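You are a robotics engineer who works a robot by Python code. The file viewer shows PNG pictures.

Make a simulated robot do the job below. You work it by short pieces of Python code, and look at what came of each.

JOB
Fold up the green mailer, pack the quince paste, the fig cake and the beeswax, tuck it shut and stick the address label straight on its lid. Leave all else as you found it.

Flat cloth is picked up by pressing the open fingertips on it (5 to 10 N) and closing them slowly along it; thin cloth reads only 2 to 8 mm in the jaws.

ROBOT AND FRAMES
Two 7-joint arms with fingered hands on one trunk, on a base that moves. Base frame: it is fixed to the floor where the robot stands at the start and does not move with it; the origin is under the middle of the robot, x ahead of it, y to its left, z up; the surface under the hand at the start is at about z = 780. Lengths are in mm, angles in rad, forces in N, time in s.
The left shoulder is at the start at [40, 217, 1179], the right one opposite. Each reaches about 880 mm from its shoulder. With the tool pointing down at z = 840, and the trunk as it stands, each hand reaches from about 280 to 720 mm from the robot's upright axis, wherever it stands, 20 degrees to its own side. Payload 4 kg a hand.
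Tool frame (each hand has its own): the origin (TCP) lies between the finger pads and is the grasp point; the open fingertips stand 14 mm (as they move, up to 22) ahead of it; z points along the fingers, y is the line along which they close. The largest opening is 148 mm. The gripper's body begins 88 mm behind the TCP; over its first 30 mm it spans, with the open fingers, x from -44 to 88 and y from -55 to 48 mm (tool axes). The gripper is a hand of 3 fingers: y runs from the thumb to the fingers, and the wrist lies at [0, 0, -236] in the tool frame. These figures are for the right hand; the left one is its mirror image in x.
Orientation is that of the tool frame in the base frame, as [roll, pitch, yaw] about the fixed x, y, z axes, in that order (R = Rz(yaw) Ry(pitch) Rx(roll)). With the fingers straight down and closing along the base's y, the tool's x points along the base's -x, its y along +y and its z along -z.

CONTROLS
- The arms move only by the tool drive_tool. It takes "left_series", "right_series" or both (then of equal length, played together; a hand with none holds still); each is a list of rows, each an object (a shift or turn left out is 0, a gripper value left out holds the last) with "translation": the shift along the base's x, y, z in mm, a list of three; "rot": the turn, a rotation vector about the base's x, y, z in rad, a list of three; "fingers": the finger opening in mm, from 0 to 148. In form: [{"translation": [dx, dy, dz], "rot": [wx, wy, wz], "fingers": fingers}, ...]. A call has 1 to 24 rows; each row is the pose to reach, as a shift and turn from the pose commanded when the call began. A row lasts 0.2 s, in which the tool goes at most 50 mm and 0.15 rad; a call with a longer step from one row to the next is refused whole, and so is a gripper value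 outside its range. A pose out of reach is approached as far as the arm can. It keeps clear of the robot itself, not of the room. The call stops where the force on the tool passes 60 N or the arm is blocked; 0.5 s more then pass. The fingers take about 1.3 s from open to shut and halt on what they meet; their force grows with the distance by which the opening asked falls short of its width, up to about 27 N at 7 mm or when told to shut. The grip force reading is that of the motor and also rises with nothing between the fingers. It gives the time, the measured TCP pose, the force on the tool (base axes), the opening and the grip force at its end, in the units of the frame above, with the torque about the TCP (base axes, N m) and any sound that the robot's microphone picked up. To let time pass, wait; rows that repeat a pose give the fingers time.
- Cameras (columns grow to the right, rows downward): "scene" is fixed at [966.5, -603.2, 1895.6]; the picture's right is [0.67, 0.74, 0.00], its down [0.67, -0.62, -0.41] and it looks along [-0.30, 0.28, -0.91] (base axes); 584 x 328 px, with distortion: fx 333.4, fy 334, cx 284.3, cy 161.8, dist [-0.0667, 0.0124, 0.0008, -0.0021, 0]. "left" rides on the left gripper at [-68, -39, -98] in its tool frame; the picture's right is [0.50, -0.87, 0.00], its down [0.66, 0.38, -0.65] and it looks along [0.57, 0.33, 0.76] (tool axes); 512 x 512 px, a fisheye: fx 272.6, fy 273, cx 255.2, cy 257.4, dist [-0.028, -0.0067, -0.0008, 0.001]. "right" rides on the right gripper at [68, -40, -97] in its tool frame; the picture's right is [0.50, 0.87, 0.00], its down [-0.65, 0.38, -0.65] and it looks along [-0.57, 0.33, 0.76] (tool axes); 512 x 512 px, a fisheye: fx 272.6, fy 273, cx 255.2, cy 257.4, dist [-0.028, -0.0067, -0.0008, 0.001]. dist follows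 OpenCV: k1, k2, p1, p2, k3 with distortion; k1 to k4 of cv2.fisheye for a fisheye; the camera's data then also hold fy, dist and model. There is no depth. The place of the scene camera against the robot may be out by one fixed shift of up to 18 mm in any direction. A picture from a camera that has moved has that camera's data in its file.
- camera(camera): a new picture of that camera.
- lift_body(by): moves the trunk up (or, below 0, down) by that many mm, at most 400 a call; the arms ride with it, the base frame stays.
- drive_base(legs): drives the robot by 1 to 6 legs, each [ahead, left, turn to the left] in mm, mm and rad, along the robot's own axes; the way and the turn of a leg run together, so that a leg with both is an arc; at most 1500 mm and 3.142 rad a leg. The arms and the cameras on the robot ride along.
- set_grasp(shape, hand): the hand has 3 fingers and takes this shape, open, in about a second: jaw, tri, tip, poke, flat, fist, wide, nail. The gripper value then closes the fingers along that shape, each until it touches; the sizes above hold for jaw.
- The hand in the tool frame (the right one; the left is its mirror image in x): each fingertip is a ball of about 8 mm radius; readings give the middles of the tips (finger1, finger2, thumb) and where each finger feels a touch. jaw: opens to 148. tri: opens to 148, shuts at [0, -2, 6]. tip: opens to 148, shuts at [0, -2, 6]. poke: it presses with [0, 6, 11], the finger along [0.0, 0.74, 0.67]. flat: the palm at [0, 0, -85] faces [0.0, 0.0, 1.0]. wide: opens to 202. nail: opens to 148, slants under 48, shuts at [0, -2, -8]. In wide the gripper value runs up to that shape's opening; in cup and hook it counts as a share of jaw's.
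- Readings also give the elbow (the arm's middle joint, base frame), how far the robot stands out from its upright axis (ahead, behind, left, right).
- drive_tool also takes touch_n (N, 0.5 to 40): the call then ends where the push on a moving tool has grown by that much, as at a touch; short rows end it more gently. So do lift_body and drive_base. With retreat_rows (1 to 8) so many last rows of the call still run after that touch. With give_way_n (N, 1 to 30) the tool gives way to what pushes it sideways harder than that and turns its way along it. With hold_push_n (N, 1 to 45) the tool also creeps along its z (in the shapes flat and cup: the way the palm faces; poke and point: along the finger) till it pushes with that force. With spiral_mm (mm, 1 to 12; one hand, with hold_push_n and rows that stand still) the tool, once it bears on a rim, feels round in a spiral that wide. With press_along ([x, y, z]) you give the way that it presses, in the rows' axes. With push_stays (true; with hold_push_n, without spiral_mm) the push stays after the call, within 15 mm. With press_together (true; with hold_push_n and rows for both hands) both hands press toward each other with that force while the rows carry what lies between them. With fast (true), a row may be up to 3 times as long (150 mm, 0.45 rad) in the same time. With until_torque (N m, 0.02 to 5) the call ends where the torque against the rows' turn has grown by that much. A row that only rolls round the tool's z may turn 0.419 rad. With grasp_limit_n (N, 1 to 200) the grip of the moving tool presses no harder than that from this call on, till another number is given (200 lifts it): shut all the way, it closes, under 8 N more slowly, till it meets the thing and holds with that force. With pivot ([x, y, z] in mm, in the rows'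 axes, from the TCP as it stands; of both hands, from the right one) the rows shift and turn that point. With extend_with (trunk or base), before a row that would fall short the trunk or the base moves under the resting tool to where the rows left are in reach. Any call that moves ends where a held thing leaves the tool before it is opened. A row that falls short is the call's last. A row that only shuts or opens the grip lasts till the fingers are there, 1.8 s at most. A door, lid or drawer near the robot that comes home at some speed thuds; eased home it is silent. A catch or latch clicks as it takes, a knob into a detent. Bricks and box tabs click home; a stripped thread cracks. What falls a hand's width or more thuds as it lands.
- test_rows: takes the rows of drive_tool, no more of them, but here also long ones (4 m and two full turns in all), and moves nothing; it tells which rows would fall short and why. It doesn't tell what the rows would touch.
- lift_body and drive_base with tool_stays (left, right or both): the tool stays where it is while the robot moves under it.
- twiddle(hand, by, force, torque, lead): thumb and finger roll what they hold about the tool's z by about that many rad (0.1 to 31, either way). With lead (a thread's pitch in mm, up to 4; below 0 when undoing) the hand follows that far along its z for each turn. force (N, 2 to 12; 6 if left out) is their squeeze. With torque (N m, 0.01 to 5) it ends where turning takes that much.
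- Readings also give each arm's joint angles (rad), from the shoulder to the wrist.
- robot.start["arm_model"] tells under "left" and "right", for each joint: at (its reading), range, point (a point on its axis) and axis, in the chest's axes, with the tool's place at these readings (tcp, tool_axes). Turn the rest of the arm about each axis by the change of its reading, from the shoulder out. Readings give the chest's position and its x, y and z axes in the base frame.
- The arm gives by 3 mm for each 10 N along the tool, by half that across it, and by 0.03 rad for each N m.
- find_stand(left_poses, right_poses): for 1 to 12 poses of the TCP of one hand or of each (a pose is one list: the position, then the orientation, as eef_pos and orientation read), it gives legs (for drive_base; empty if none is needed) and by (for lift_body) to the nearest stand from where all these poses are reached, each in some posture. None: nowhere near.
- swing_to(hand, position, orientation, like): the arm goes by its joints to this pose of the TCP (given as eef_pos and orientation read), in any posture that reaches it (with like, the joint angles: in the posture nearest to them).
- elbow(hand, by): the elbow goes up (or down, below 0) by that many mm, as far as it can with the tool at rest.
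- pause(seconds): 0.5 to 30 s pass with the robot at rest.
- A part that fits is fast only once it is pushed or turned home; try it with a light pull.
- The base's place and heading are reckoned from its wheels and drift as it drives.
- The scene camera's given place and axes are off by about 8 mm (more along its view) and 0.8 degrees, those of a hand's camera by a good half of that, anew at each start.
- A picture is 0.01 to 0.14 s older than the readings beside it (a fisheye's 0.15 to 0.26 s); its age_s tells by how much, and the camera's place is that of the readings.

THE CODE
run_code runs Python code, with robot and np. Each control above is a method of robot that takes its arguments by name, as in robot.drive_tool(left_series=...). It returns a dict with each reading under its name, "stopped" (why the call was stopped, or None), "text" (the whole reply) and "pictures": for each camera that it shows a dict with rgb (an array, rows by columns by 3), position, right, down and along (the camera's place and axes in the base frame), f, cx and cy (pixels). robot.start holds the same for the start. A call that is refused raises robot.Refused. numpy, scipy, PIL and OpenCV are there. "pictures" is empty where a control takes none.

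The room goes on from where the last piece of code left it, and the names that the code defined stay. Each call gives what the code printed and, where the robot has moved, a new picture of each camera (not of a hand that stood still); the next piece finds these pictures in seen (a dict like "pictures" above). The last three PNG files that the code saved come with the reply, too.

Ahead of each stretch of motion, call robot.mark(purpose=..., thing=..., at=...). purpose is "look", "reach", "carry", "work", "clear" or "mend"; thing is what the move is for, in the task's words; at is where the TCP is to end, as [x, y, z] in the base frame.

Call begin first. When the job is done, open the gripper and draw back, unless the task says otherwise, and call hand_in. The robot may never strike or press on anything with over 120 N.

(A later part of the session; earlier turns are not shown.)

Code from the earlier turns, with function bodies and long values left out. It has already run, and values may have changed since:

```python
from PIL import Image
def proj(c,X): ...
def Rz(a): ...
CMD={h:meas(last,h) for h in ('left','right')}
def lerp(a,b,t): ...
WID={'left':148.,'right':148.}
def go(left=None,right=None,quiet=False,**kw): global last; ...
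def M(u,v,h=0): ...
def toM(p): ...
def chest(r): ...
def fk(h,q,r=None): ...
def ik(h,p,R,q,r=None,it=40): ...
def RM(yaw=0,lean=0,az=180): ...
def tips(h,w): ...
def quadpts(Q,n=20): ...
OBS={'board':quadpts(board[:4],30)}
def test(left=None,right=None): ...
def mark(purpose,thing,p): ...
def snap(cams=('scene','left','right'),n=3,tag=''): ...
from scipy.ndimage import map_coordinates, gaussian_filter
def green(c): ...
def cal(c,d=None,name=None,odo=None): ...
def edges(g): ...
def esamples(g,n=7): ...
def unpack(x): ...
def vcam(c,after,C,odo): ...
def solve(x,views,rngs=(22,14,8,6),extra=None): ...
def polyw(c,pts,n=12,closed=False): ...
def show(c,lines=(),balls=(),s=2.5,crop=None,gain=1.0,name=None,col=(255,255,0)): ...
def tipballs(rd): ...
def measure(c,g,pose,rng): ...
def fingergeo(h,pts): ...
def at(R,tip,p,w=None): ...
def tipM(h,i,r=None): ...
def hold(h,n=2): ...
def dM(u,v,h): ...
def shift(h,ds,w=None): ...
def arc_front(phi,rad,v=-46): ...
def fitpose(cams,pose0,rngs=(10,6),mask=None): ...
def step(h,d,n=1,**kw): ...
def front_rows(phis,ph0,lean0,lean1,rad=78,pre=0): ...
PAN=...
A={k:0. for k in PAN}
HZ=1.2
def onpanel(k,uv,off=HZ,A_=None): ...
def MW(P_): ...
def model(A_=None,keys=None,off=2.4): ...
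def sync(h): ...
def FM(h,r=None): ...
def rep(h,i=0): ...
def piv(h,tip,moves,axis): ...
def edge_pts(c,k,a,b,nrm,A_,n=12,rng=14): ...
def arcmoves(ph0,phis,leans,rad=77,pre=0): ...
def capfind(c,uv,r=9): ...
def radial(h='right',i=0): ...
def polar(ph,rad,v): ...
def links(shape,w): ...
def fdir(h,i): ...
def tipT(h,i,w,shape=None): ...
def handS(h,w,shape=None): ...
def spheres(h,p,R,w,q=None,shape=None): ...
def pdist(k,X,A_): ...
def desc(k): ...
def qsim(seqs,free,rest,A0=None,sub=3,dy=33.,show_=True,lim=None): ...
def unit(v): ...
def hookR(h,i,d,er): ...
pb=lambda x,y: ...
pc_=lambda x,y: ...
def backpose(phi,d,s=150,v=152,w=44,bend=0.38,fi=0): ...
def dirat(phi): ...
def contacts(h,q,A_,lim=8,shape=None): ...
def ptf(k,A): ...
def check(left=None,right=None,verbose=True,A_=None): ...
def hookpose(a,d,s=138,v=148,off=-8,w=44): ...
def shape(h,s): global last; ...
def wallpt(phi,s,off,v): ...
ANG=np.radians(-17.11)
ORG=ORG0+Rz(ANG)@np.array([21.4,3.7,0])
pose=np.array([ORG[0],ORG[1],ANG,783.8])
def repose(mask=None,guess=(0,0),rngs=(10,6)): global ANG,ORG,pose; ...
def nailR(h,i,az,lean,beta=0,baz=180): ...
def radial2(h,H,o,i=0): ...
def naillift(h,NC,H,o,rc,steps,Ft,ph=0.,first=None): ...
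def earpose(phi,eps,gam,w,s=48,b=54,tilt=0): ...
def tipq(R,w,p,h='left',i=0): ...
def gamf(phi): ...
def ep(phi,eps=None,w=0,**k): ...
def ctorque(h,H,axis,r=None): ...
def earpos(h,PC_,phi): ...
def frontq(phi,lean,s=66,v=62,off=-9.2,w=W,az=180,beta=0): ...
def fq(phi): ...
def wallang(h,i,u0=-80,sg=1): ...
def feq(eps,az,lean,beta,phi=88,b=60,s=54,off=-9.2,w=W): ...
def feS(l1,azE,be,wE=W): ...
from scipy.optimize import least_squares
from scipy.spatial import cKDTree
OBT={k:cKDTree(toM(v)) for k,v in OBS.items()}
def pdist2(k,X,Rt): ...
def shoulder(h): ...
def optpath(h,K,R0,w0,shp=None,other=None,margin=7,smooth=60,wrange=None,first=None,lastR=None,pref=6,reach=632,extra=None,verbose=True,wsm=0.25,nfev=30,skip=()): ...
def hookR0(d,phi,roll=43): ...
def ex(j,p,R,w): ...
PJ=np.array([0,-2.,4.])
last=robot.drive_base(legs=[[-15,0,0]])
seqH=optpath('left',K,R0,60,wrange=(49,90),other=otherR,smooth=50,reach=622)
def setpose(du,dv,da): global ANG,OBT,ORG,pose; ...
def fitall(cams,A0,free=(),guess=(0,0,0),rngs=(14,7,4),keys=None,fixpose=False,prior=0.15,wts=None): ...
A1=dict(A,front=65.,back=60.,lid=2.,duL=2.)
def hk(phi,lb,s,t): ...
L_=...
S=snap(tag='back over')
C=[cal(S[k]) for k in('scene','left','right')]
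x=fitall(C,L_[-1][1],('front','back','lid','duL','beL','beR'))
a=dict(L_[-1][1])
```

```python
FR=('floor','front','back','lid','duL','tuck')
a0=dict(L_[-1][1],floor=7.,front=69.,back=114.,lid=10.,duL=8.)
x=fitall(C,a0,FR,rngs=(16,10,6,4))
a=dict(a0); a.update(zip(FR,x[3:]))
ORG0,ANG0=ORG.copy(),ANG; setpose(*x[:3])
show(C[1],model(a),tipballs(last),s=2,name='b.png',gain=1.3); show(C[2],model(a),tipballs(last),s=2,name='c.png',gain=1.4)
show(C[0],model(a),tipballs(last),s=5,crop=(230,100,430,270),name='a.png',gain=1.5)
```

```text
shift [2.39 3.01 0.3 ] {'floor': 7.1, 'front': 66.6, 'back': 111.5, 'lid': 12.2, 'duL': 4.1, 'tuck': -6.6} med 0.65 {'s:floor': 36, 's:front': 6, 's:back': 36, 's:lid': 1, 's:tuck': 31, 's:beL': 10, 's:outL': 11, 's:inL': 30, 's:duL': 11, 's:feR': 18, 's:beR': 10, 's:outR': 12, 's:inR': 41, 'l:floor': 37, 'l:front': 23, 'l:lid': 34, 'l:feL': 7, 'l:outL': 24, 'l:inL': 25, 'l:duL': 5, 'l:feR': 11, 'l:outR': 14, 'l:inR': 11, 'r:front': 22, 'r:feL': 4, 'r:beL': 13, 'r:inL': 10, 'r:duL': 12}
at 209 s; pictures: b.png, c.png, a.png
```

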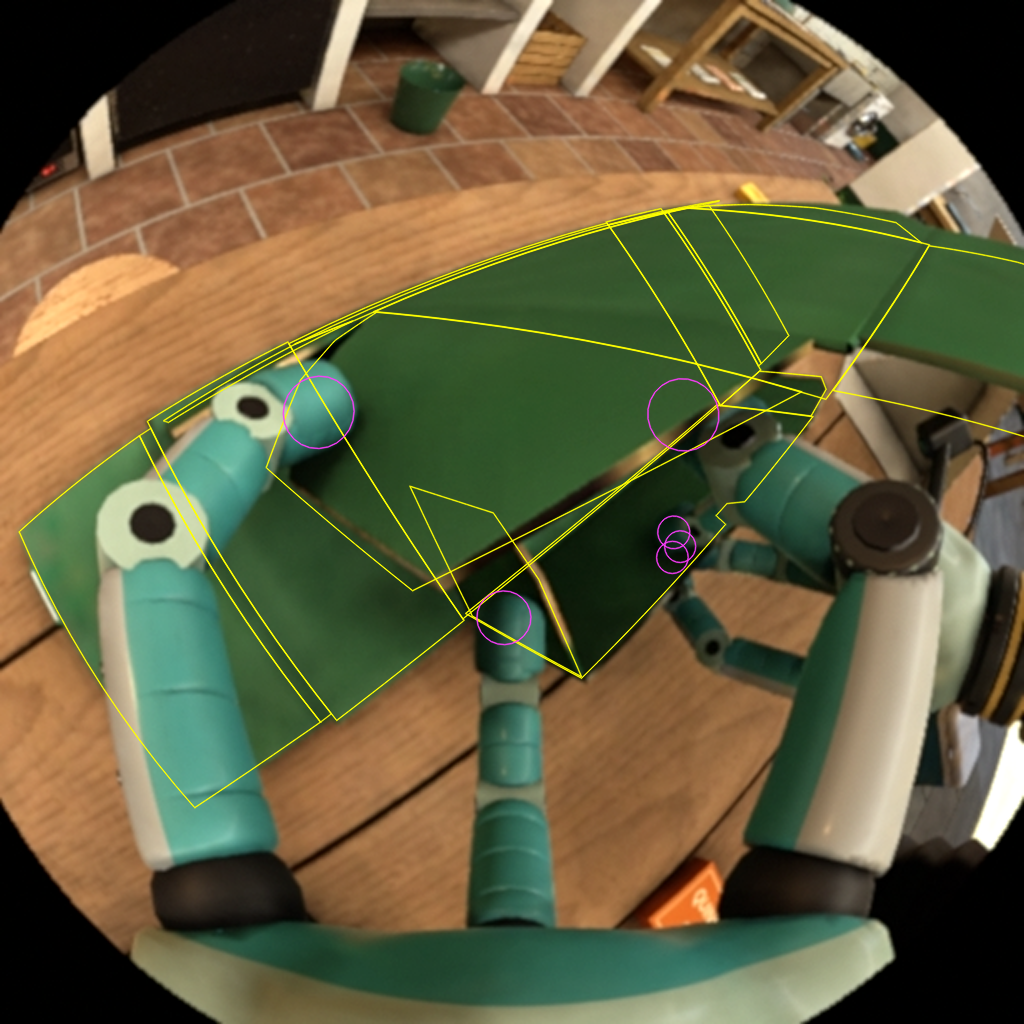

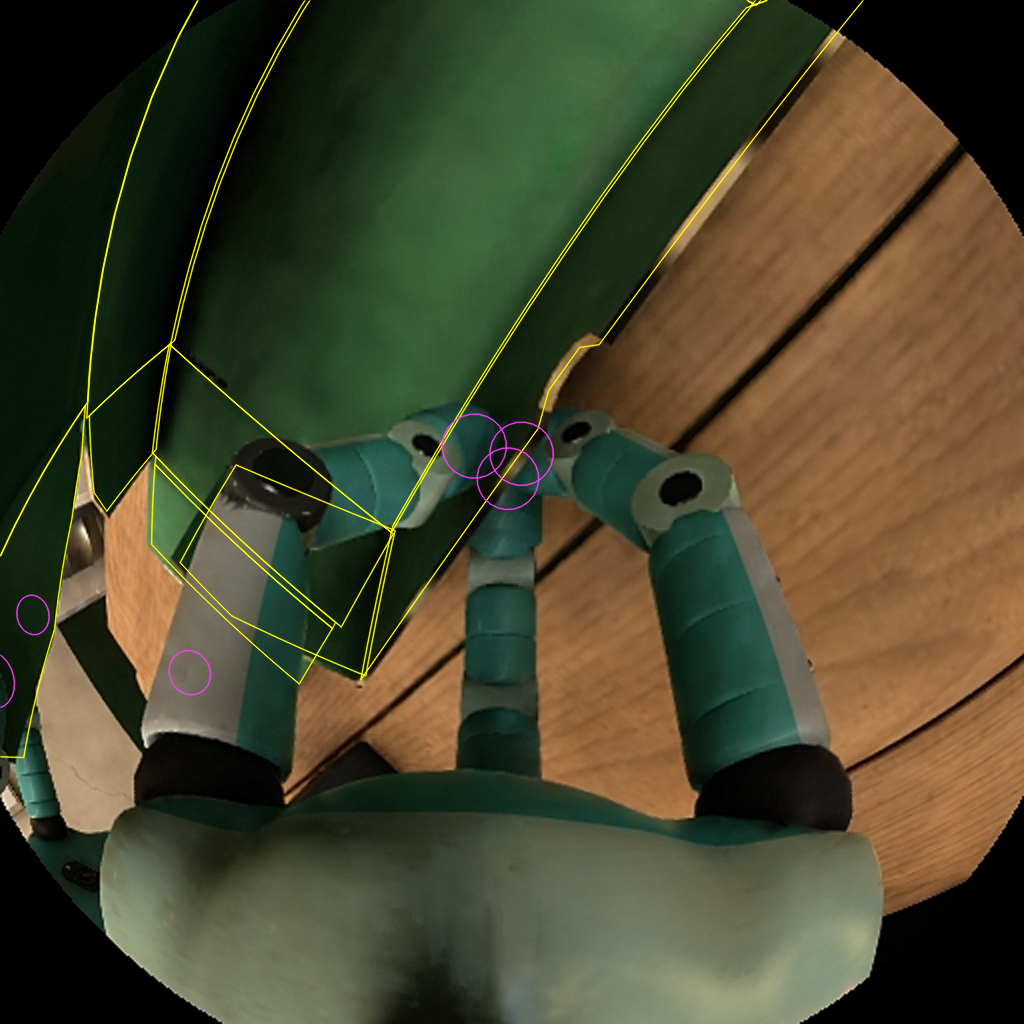

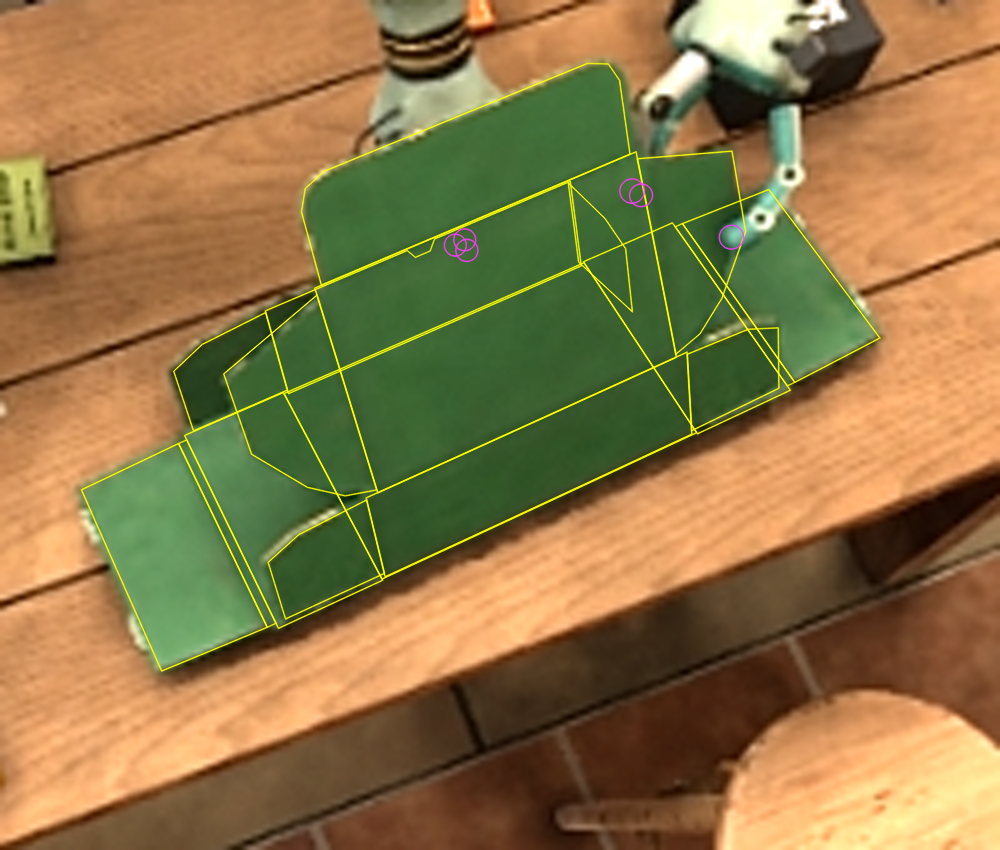

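```python
print(contacts('right',(*CMD['right'],0),dict(a,floor=5,back=120,lid=11,tuck=0),40))
go(left=shift('left',[(-6,0,-8),(-12,0,-16)]),quiet=True); last=robot.pause(seconds=2); rep('left',0); rep('right',2)
S=snap(tag='back over 2'); C=[cal(S[k]) for k in('scene','left','right')]
FR=('floor','front','back','lid','duL'); a0=dict(a,floor=5.,back=119.,lid=9.,tuck=0.,duL=7.)
x=fitall(C,a0,FR,rngs=(16,10,6,4),wts=(2,1,1)); a=dict(a0); a.update(zip(FR,x[3:])); setpose(*x[:3])
show(C[1],model(a),tipballs(last),s=2,name='b.png',gain=1.3); show(C[2],model(a),tipballs(last),s=2,name='c.png',gain=1.4)
show(C[0],model(a),tipballs(last),s=5,crop=(230,90,430,260),name='a.png',gain=1.5)
```

```text
['front~f2.2 -6', 'lid~cam 32', 'tuck~cam 26']
None tip [-17.61 169.36 128.66] [-40.6, 23.2, 5.7] F [0.85 0.34 0.94] touch [[-32.6, 23.9, 7.6], None, None] [array([-23.22, 166.27, 123.45])] []
None tip [-105.9    32.09   56.5 ] [-0.3, -8.5, 4.2] F [-2.7  -1.    5.75] touch [None, None, [-0.1, -4.3, 4.2]] [array([-109.54,   31.9 ,   54.41])] []
shift [ 0.1  -0.17  0.19] {'floor': 5.8, 'front': 65.2, 'back': 116.8, 'lid': 13.7, 'duL': 12.8} med 1.06 {'s:floor': 36, 's:front': 4, 's:back': 35, 's:tuck': 35, 's:beL': 10, 's:outL': 11, 's:inL': 31, 's:duL': 11, 's:feR': 18, 's:beR': 10, 's:outR': 12, 's:inR': 41, 's:duR': 4, 'l:floor': 36, 'l:front': 15, 'l:lid': 33, 'l:tuck': 5, 'l:feL': 3, 'l:outL': 14, 'l:inL': 19, 'l:duL': 5, 'l:outR': 12, 'l:inR': 12, 'l:duR': 10, 'r:front': 21, 'r:feL': 3, 'r:beL': 6, 'r:inL': 4, 'r:duL': 9}
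at 212 s; pictures: scene, left, b.png, c.png, a.png
```

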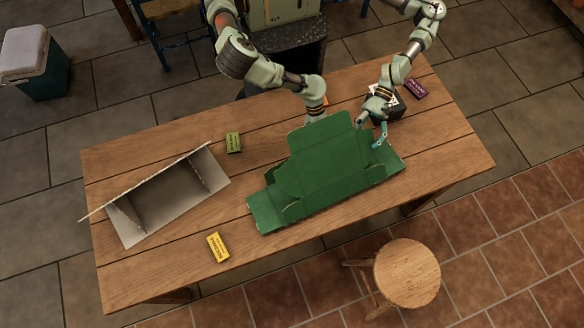

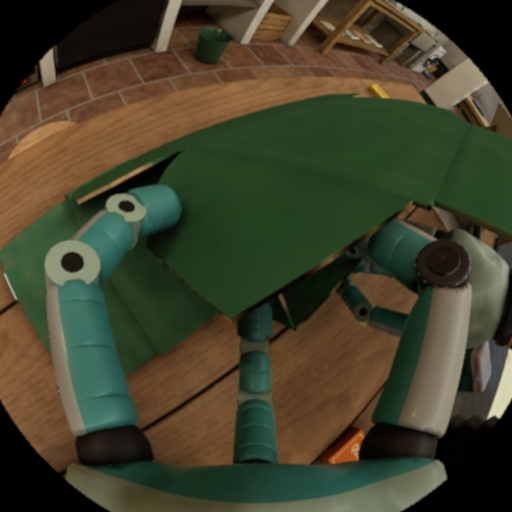

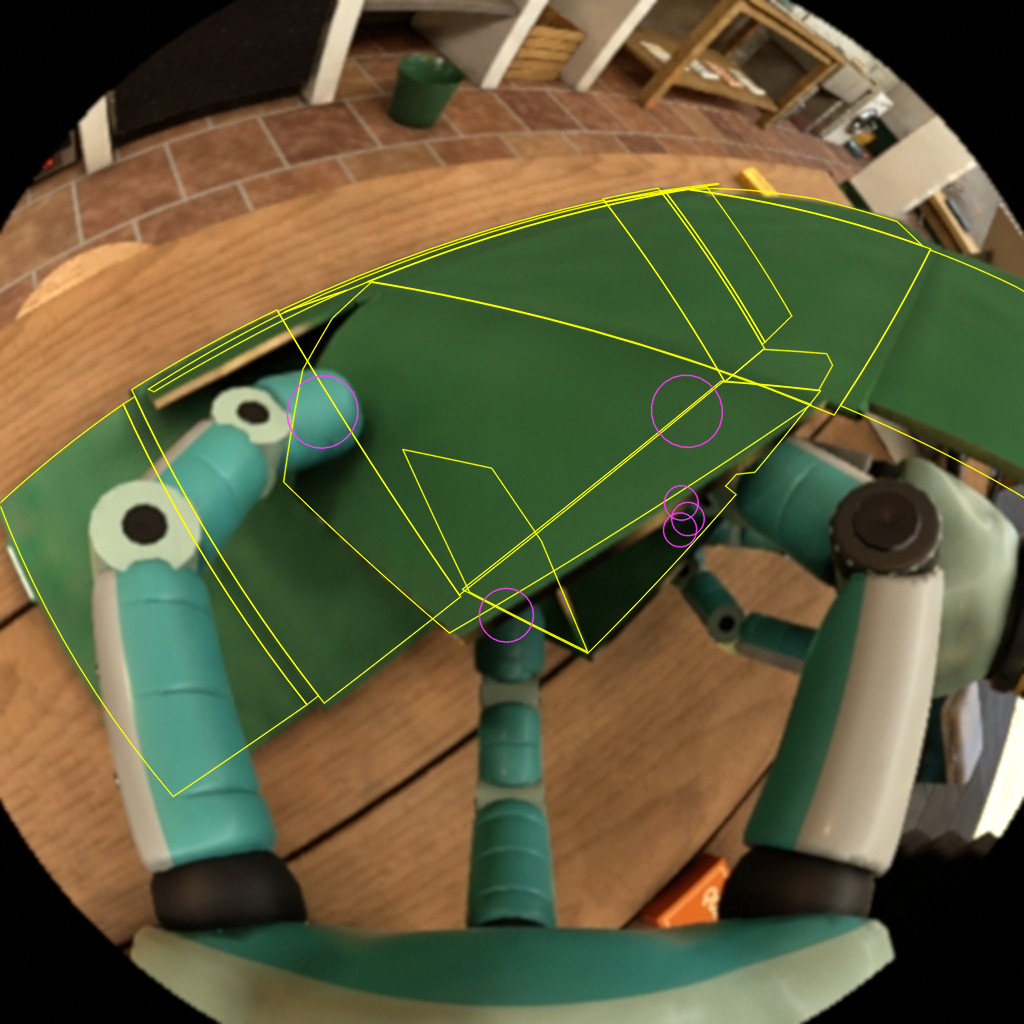

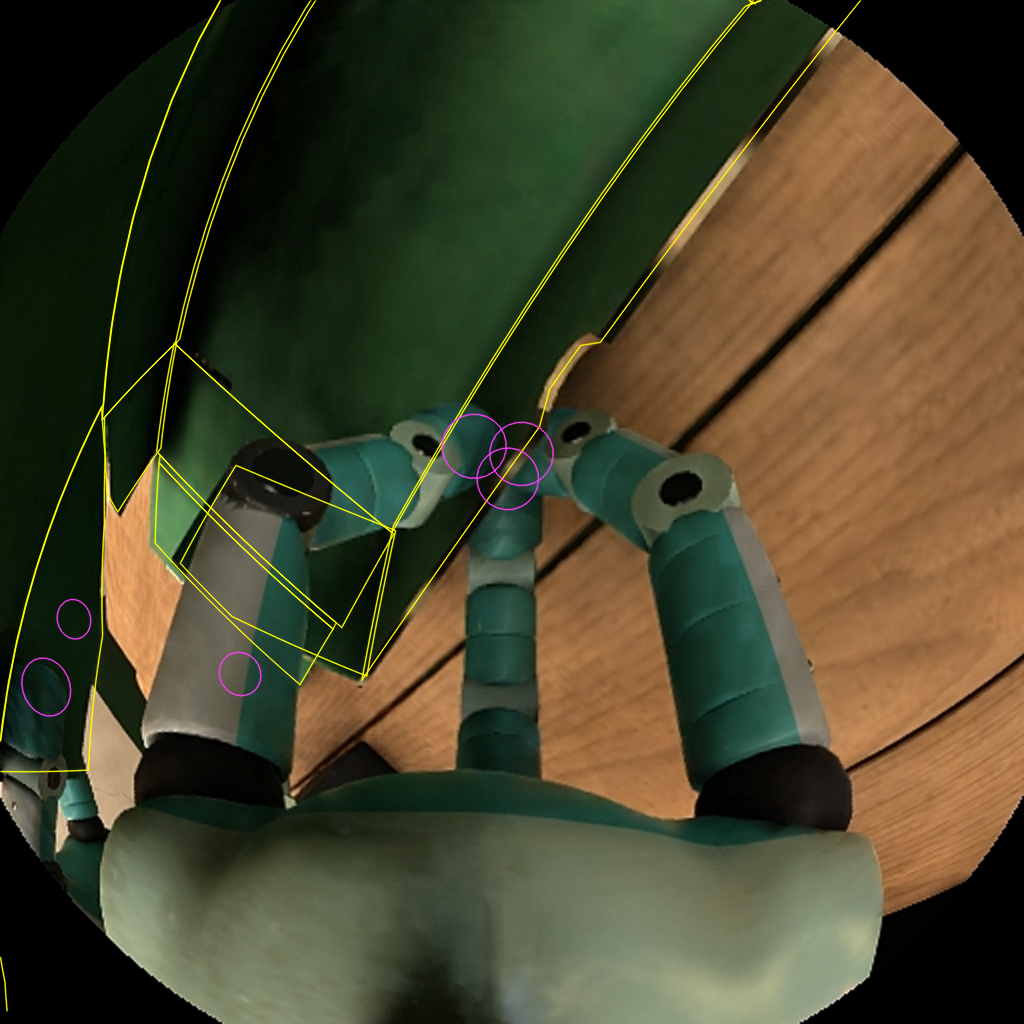

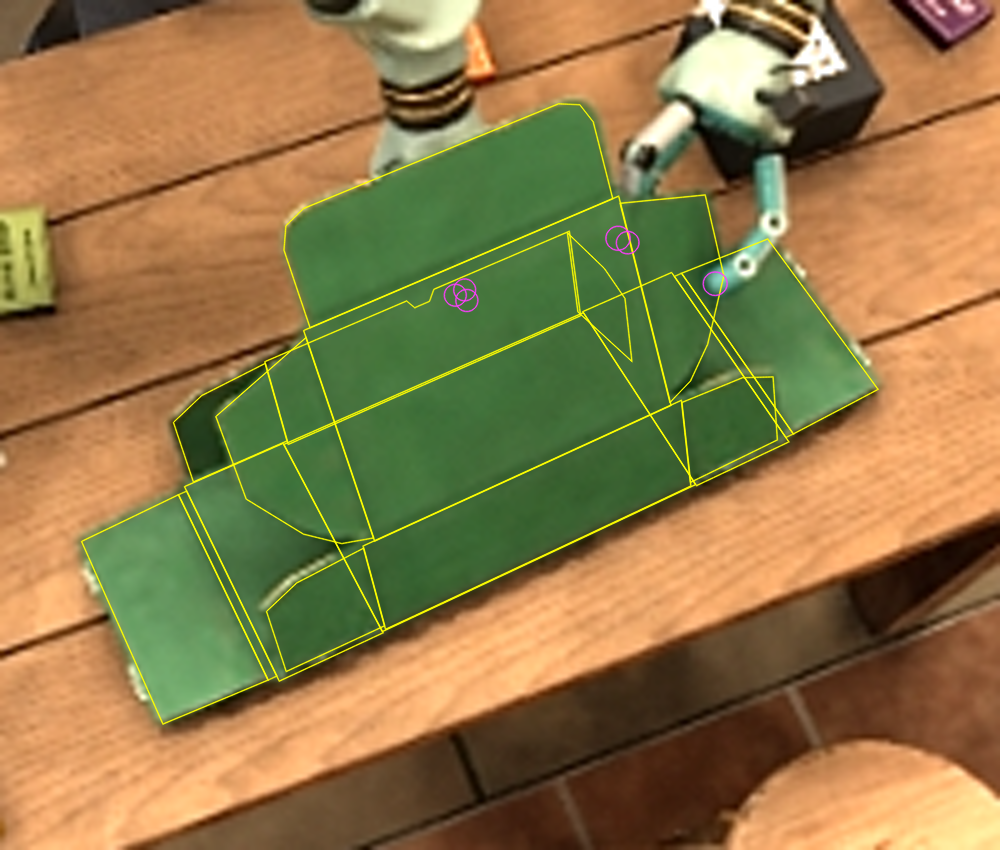

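```python
last=robot.pause(seconds=2.5)
pts=[hk(*k)[0] for k in[(117,9,162,.94),(110,8,163,.84),(103,6,163,.72),(97,4,163,.64),(92,2,162,.56),(88,0,161,.5),(85,0,160,.46)]]
print(np.linalg.norm(pts[0][0]-CMD['left'][0]))
mark('clear','green mailer: back wall (ease it back upright)',pts[-1][0])
go(left=pts,quiet=True); rep('left',0); rep('right',2)
S=snap(tag='back rest'); C=[cal(S[k]) for k in('scene','left','right')]
FR=('front','back','lid','duL'); a0=dict(A,floor=0.,front=62.,back=90.,lid=1.,tuck=0.,duL=1.)
x=fitall(C,a0,FR,rngs=(16,10,6,4),wts=(2,1,1)); a=dict(a0); a.update(zip(FR,x[3:])); setpose(*x[:3]); A.update(a)
show(C[1],model(a),tipballs(last),s=2,name='b.png',gain=1.3); show(C[2],model(a),tipballs(last),s=2,name='c.png',gain=1.4)
show(C[0],model(a),tipballs(last),s=5,crop=(230,100,430,270),name='a.png',gain=1.5)
```

```text
17.693279920647143
None tip [ 99.61 172.2  164.57] [-33.8, 18.7, -2.0] F [-0.21  0.35  0.5 ] touch None [] []
None tip [-105.48   32.62   56.4 ] [-0.3, -8.5, 4.2] F [-1.37 -1.35  5.  ] touch [None, None, [-0.5, -4.9, 3.6]] [array([-108.9 ,   32.84,   55.13])] []
shift [ 0.09 -1.62  0.14] {'front': 59.9, 'back': 77.4, 'lid': 1.5, 'duL': 17.9} med 1.23 {'s:floor': 36, 's:front': 29, 's:tuck': 2, 's:feL': 9, 's:outL': 17, 's:inL': 28, 's:duL': 13, 's:feR': 18, 's:outR': 3, 's:inR': 41, 'l:front': 27, 'l:feL': 3, 'l:beL': 1, 'l:outL': 6, 'l:spL': 1, 'l:inL': 10, 'l:feR': 6, 'l:inR': 11, 'r:front': 22, 'r:feL': 2, 'r:beL': 4, 'r:outL': 5, 'r:inL': 16, 'r:duL': 1}
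at 217 s; pictures: scene, left, b.png, c.png, a.png
```

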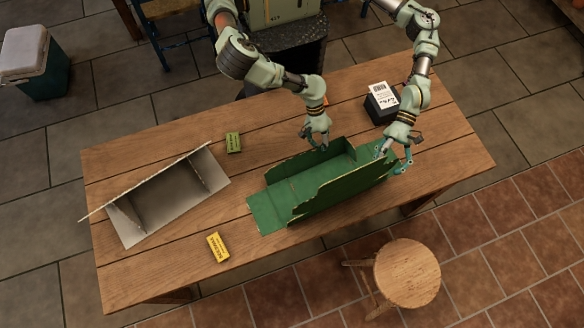

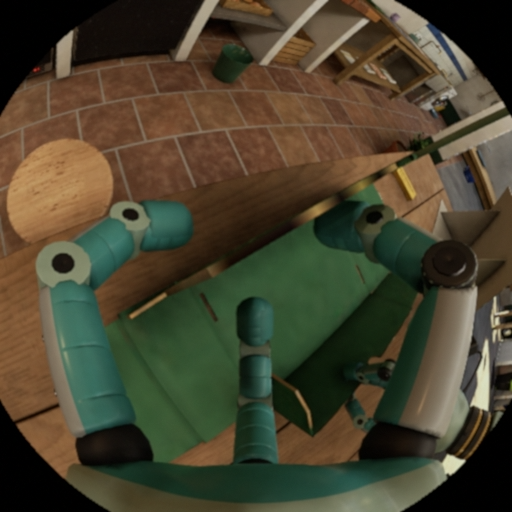

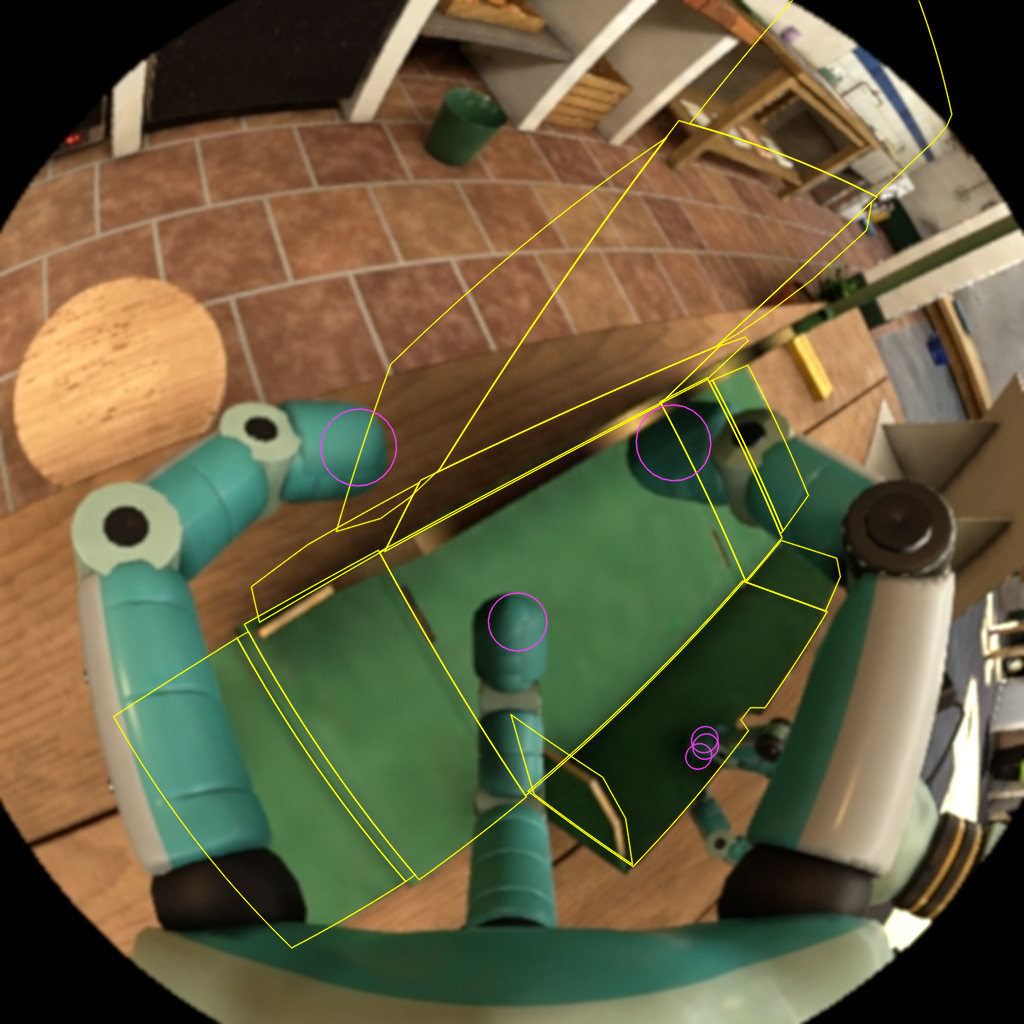

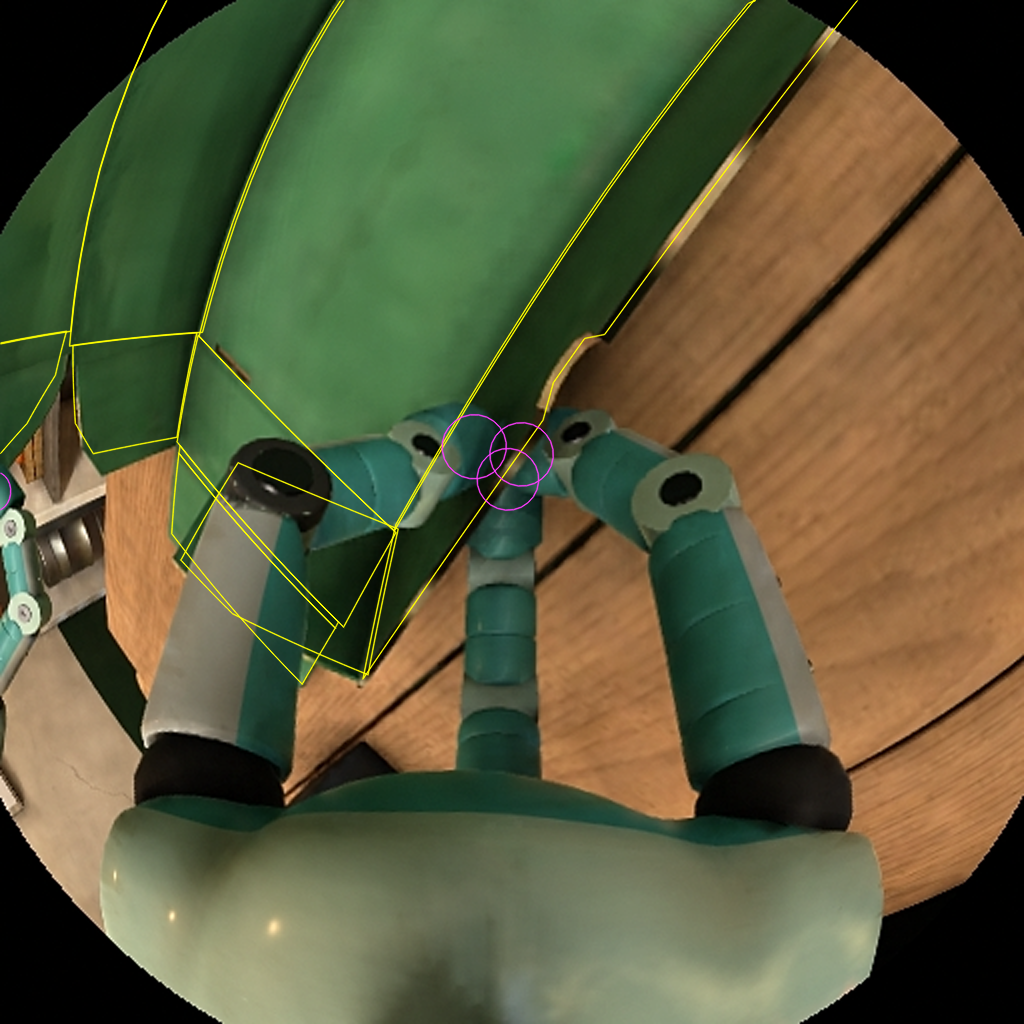

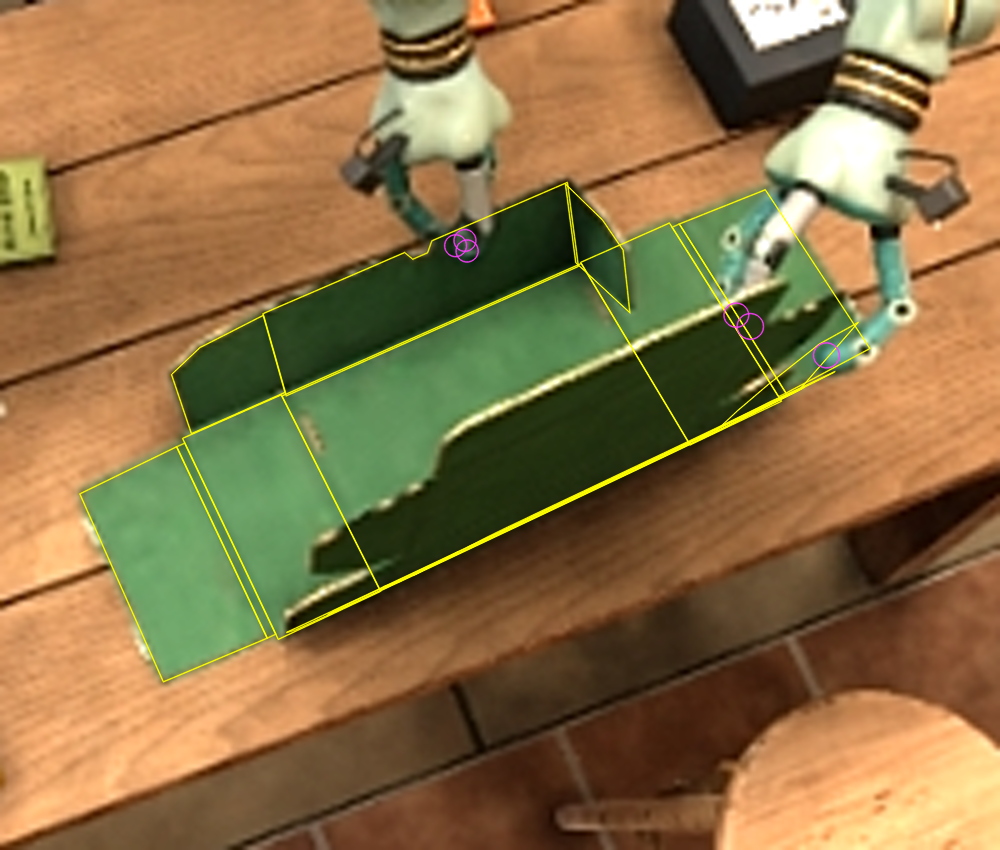

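```python
ims=[];im2=[]
for b,l in[(90,5),(94,1)]:
    a=dict(A,back=b,lid=l,duL=1.,front=60.)
    ims.append(show(C[0],model(a,['back','lid','tuck','duL','duR','beL','beR'],1.2),s=7,crop=(275,145,415,235),gain=1.5))
    im2.append(np.hstack([show(C[1],model(a,['back','lid','tuck','duL','beL','floor'],1.2),s=3,crop=(100,150,400,350),gain=1.5),show(C[2],model(a,['back','lid','duL','beL','floor'],1.2),s=4,crop=(0,130,150,280),gain=1.8)]))
Image.fromarray(np.vstack(ims)).save('a.png'); Image.fromarray(np.vstack(im2)).save('b.png')
```

```text
at 217 s; pictures: a.png, b.png
```

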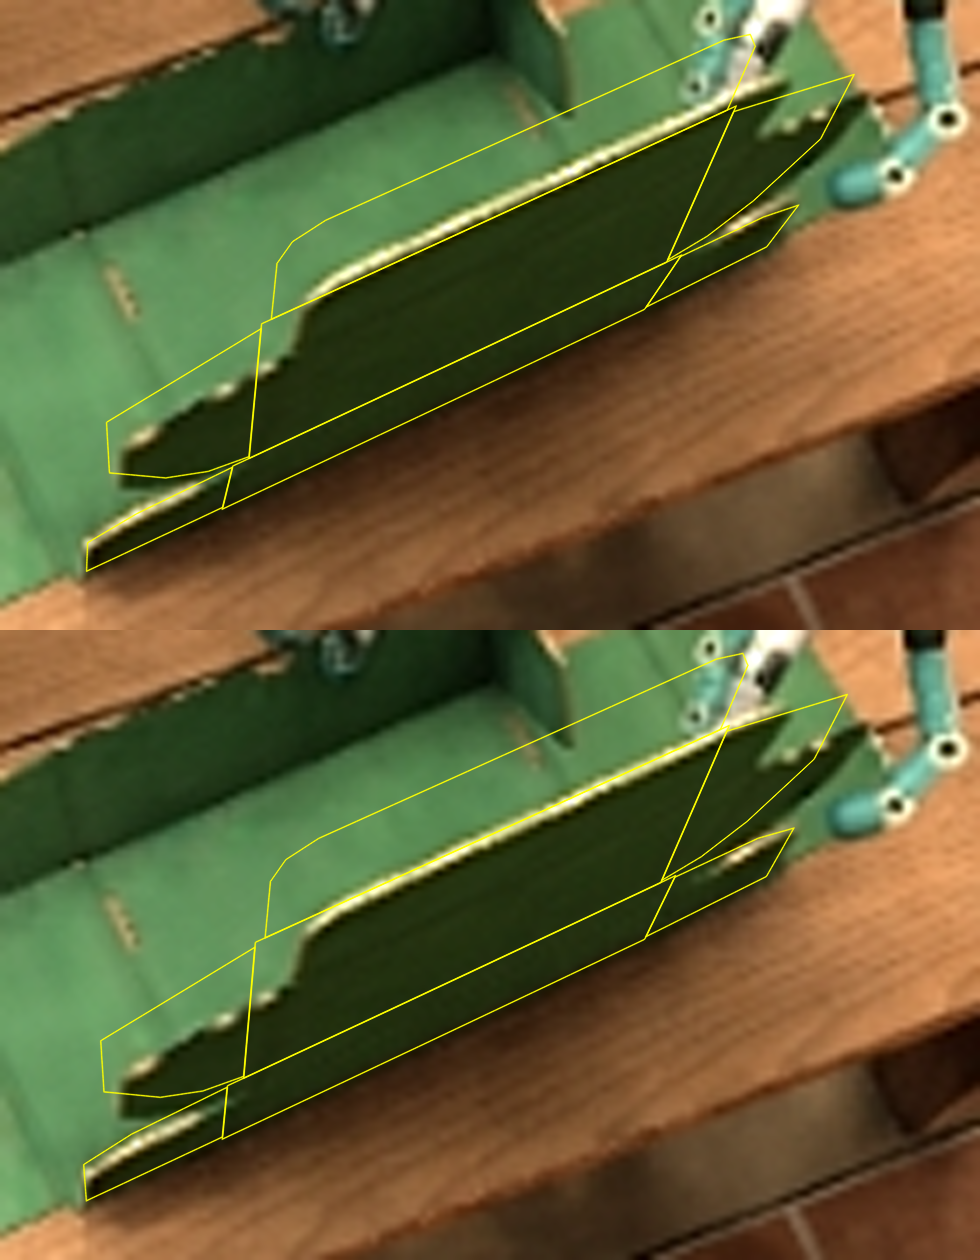

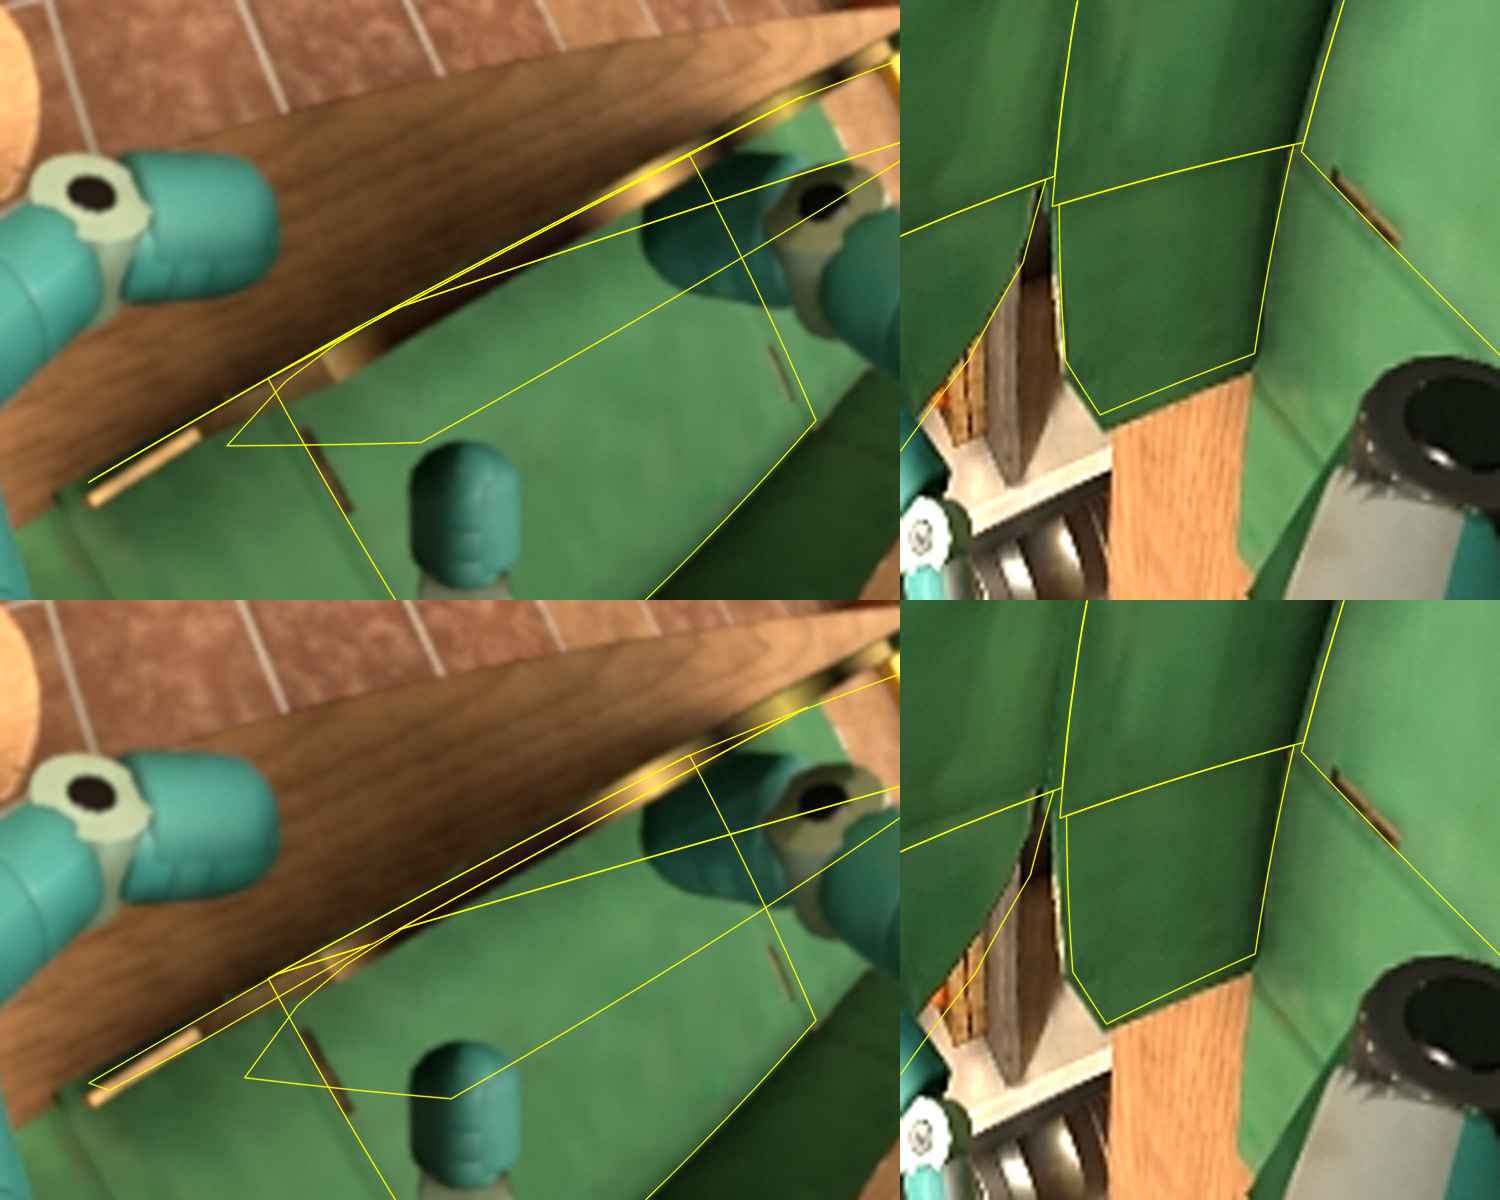

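```python
A.update(back=90.,lid=0.,duL=1.,beL=4.,front=60.,floor=0.,tuck=0.)
print(toM(OBS['disp']).max(0),toM(OBS['disp']).min(0),shoulder('left'),shoulder('right'))
AB0=dict(A,front=90.,beL=89.,feL=89.)
SIDE=[ # alpha,gamma,who,t,w,lean,u0
(3,2,'o',62,54,20,-40),(12,10,'o',62,54,20,-38),(24,20,'o',60,54,20,-35),(38,25,'o',58,54,22,-30),(52,26,'o',56,54,25,-24),(66,26,'o',54,54,28,-18),(79,26,'o',52,54,32,-12),(90,27,'o',50,54,36,-8),
(90,42,'o',46,54,42,-5),(90,56,'o',41,46,44,-3),(90,64,'o',39,30,36,-2),(90,72,'o',38,20,24,-2),(90,80,'i',62,30,8,-2),(90,87,'i',60,52,0,-2),(90,94,'i',57,84,-4,-2),
(90,110,'i',53,84,-4,-2),(90,126,'i',50,72,-2,-2),(90,142,'i',48,54,0,-2),(90,158,'i',47,34,0,-2),(90,172,'i',47,16,0,-2)]
def sidekeys(h,o,S_,A0,beta=0,shp='nail'):
    sg=1 if h=='left' else -1; s='L' if sg>0 else 'R'; K=[];R0=[];Wd=[]; inn=[i for i in range(3) if i!=o]
    for al,ga,who,t,w,lam,u0 in S_:
        a=dict(A0); a.update({'out'+s:al,'sp'+s:min(ga*0.55,90),'in'+s:ga-min(ga*0.55,90)})
        k=dict(A=a,p=onpanel('in'+s,(u0,sg*(211.5+t)),HZ-9.2,a),touch=['in'+s]+(['table'] if al<5 else []))
        if who=='o': k.update(i=o,ti=[0,1,2] if ga>50 else [o])
        else: k.update(tp=(tipT(h,inn[0],w,shp)+tipT(h,inn[1],w,shp))/2,ti=[0,1,2],touch=['in'+s,'out'+s,'sp'+s])
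        K.append(k); R0.append(nailR(h,o,90*sg,lam,beta)); Wd.append(w)
    return K,R0,Wd
for vR in(-40,):
  oth=spheres('right',*at(RM(90,0,180),PJ,M(-80,vR,60),0))
  for o in(0,2,1):
    K,R0,Wd=sidekeys('left',o,SIDE,AB0,beta=4)
    print('vR',vR,'outer finger',o); sq=optpath('left',K,R0,Wd,other=oth,smooth=6,pref=45,nfev=12)
```

```text
[-119.52  410.59   77.71] [-266.82  283.42   28.77] [-611.99  322.94  342.47] [-646.76 -108.76  342.82]
vR -40 outer finger 0
cost 829
  0 d [-0.03  0.37  0.93] f0az 89 w 54 turn 0.00 ['inL~f0.2 -3']
  1 d [-0.06  0.35  0.94] f0az 89 w 54 turn 0.04 ['inL~f0.2 -0']
  2 d [-0.07  0.34  0.94] f0az 89 w 54 turn 0.01 ['inL~f0.2 -0']
  3 d [-0.06  0.37  0.92] f0az 88 w 54 turn 0.03 ['inL~f0.2 -0']
  4 d [-0.06  0.42  0.9 ] f0az 88 w 54 turn 0.05 ['inL~f0.2 -0']
  5 d [-0.06  0.47  0.88] f0az 88 w 54 turn 0.05 ['inL~f0.2 0']
  6 d [-0.08  0.53  0.85] f0az 88 w 54 turn 0.07 ['inL~f0.2 -0']
  7 d [-0.16  0.57  0.8 ] f0az 87 w 54 turn 0.10 ['inL~f0.2 -0']
  8 d [-0.21  0.65  0.73] f0az 87 w 54 turn 0.12 ['inL~f0.2 -0']
  9 d [-0.23  0.67  0.7 ] f0az 87 w 46 turn 0.04 ['inL~f0.2 -0']
  10 d [-0.24  0.56  0.8 ] f0az 89 w 30 turn 0.15 ['inL~f0.2 -0']
  11 d [-0.23  0.41  0.89] f0az 91 w 20 turn 0.18 ['inL~f1.2 -0']
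  12 d [-0.15  0.17  0.97] f0az 97 w 30 turn 0.27 ['inL~f1.2 -3']
  13 d [-0.15  0.03  0.99] f0az 97 w 52 turn 0.15 ['spL~f0.2 4', 'inL~f1.2 -5']
  14 d [-0.16 -0.02  0.99] f0az 95 w 84 turn 0.06 ['inL~f1.2 -7']
  15 d [-0.17 -0.02  0.99] f0az 94 w 84 turn 0.01 ['inL~f1.2 -6']
  16 d [-0.18 -0.03  0.98] f0az 94 w 72 turn 0.02 ['outL~f0.2 4', 'inL~f1.2 -4']
  17 d [-0.16 -0.01  0.99] f0az 97 w 54 turn 0.06 ['front~f1.0 4', 'feL~f0.2 1', 'outL~f0.2 -1', 'inL~f1.2 -0']
  18 d [-0.18 -0.01  0.98] f0az 96 w 34 turn 0.02 ['feL~f0.2 -3', 'beL~f0.2 4', 'outL~f0.2 -5', 'inL~f2.2 -1']
  19 d [-0.2  -0.    0.98] f0az 95 w 16 turn 0.03 ['feL~f0.2 -6', 'beL~f0.2 1', 'outL~f0.2 -8', 'inL~f2.2 -1']
vR -40 outer finger 2
cost 496
  0 d [0.06 0.36 0.93] f0az -153 w 54 turn 0.00 ['inL~f2.2 -3']
  1 d [-0.06  0.35  0.94] f0az -152 w 54 turn 0.12 ['inL~f2.2 -0']
  2 d [-0.07  0.34  0.94] f0az -152 w 54 turn 0.01 ['inL~f2.2 -0']
  3 d [-0.06  0.37  0.92] f0az -152 w 54 turn 0.03 ['inL~f2.2 -0']
  4 d [-0.06  0.42  0.9 ] f0az -153 w 54 turn 0.05 ['inL~f2.2 -0']
  5 d [-0.06  0.47  0.88] f0az -153 w 54 turn 0.05 ['inL~f2.2 0']
  6 d [-0.06  0.53  0.85] f0az -154 w 54 turn 0.07 ['inL~f2.2 -0']
  7 d [-0.06  0.59  0.81] f0az -155 w 54 turn 0.07 ['inL~f2.2 -0']
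  8 d [-0.05  0.67  0.74] f0az -157 w 54 turn 0.10 ['inL~f2.2 -0']
  9 d [-0.05  0.69  0.72] f0az -158 w 46 turn 0.03 ['inL~f2.2 -0']
  10 d [-0.06  0.58  0.81] f0az -155 w 30 turn 0.15 ['inL~f2.2 -0']
  11 d [-0.06  0.4   0.91] f0az -152 w 20 turn 0.20 ['inL~f2.2 -0']
  12 d [-0.07  0.15  0.99] f0az -150 w 30 turn 0.27 ['inL~f0.2 -1']
  13 d [-0.11  0.02  0.99] f0az -150 w 52 turn 0.13 ['inL~f0.2 -3']
  14 d [-0.11 -0.04  0.99] f0az -150 w 84 turn 0.06 ['inL~f0.2 -5']
  15 d [-0.11 -0.04  0.99] f0az -150 w 84 turn 0.01 ['inL~f0.2 -4']
  16 d [-0.1  -0.02  0.99] f0az -150 w 72 turn 0.02 ['outL~f2.2 4', 'inL~f0.2 -3']
  17 d [-0.09  0.01  1.  ] f0az -149 w 54 turn 0.04 ['feL~f2.2 2', 'beL~f2.2 4', 'outL~f2.2 -0', 'inL~f0.2 -1']
  18 d [-0.09  0.01  1.  ] f0az -148 w 34 turn 0.02 ['feL~f2.2 -3', 'beL~f2.2 2', 'outL~f2.2 -5', 'inL~f1.2 -0']
  19 d [-0.08  0.02  1.  ] f0az -150 w 16 turn 0.04 ['feL~f2.2 -5', 'beL~f2.2 -1', 'outL~f2.2 -8', 'inL~f0.2 -0']
vR -40 outer finger 1
cost 466
  0 d [-0.03  0.37  0.93] f0az -28 w 54 turn 0.00 ['inL~f1.2 -3']
  1 d [-0.06  0.35  0.94] f0az -29 w 54 turn 0.04 ['inL~f1.2 -0']
  2 d [-0.07  0.34  0.94] f0az -29 w 54 turn 0.01 ['inL~f1.2 -0']
  3 d [-0.06  0.37  0.92] f0az -29 w 54 turn 0.03 ['inL~f1.2 -0']
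  4 d [-0.06  0.42  0.9 ] f0az -28 w 54 turn 0.05 ['inL~f1.2 -0']
  5 d [-0.06  0.47  0.88] f0az -28 w 54 turn 0.05 ['inL~f1.2 0']
  6 d [-0.06  0.53  0.85] f0az -27 w 54 turn 0.07 ['inL~f1.2 -0']
  7 d [-0.06  0.59  0.81] f0az -26 w 54 turn 0.07 ['inL~f1.2 -0']
  8 d [-0.05  0.67  0.74] f0az -24 w 54 turn 0.10 ['inL~f1.2 -0']
  9 d [-0.05  0.69  0.72] f0az -23 w 46 turn 0.03 ['inL~f1.2 -0']
  10 d [-0.06  0.58  0.81] f0az -26 w 30 turn 0.15 ['inL~f1.2 -0']
  11 d [-0.06  0.4   0.91] f0az -28 w 20 turn 0.20 ['inL~f1.2 -0']
  12 d [-0.07  0.15  0.99] f0az -30 w 30 turn 0.27 ['inL~f2.2 -1']
  13 d [-0.09  0.05  0.99] f0az -28 w 52 turn 0.11 ['spL~f1.2 4', 'inL~f2.2 -3']
  14 d [-0.1  -0.02  1.  ] f0az -29 w 84 turn 0.06 ['inL~f2.2 -4']
  15 d [-0.09 -0.02  1.  ] f0az -29 w 84 turn 0.01 ['inL~f2.2 -4']
  16 d [-0.09 -0.    1.  ] f0az -30 w 72 turn 0.02 ['outL~f1.2 4', 'inL~f2.2 -3']
  17 d [-0.09  0.01  1.  ] f0az -29 w 54 turn 0.01 ['feL~f1.2 2', 'beL~f1.2 4', 'outL~f1.2 -0', 'inL~f2.2 -1']
  18 d [-0.09  0.01  1.  ] f0az -28 w 34 turn 0.02 ['feL~f1.2 -3', 'beL~f1.2 2', 'outL~f1.2 -5', 'inL~f0.2 -0']
  19 d [-0.08  0.02  1.  ] f0az -30 w 16 turn 0.03 ['feL~f1.2 -5', 'beL~f1.2 -1', 'outL~f1.2 -8', 'inL~f2.2 -0']
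at 217 s; pictures: none, as the robot has not moved
```

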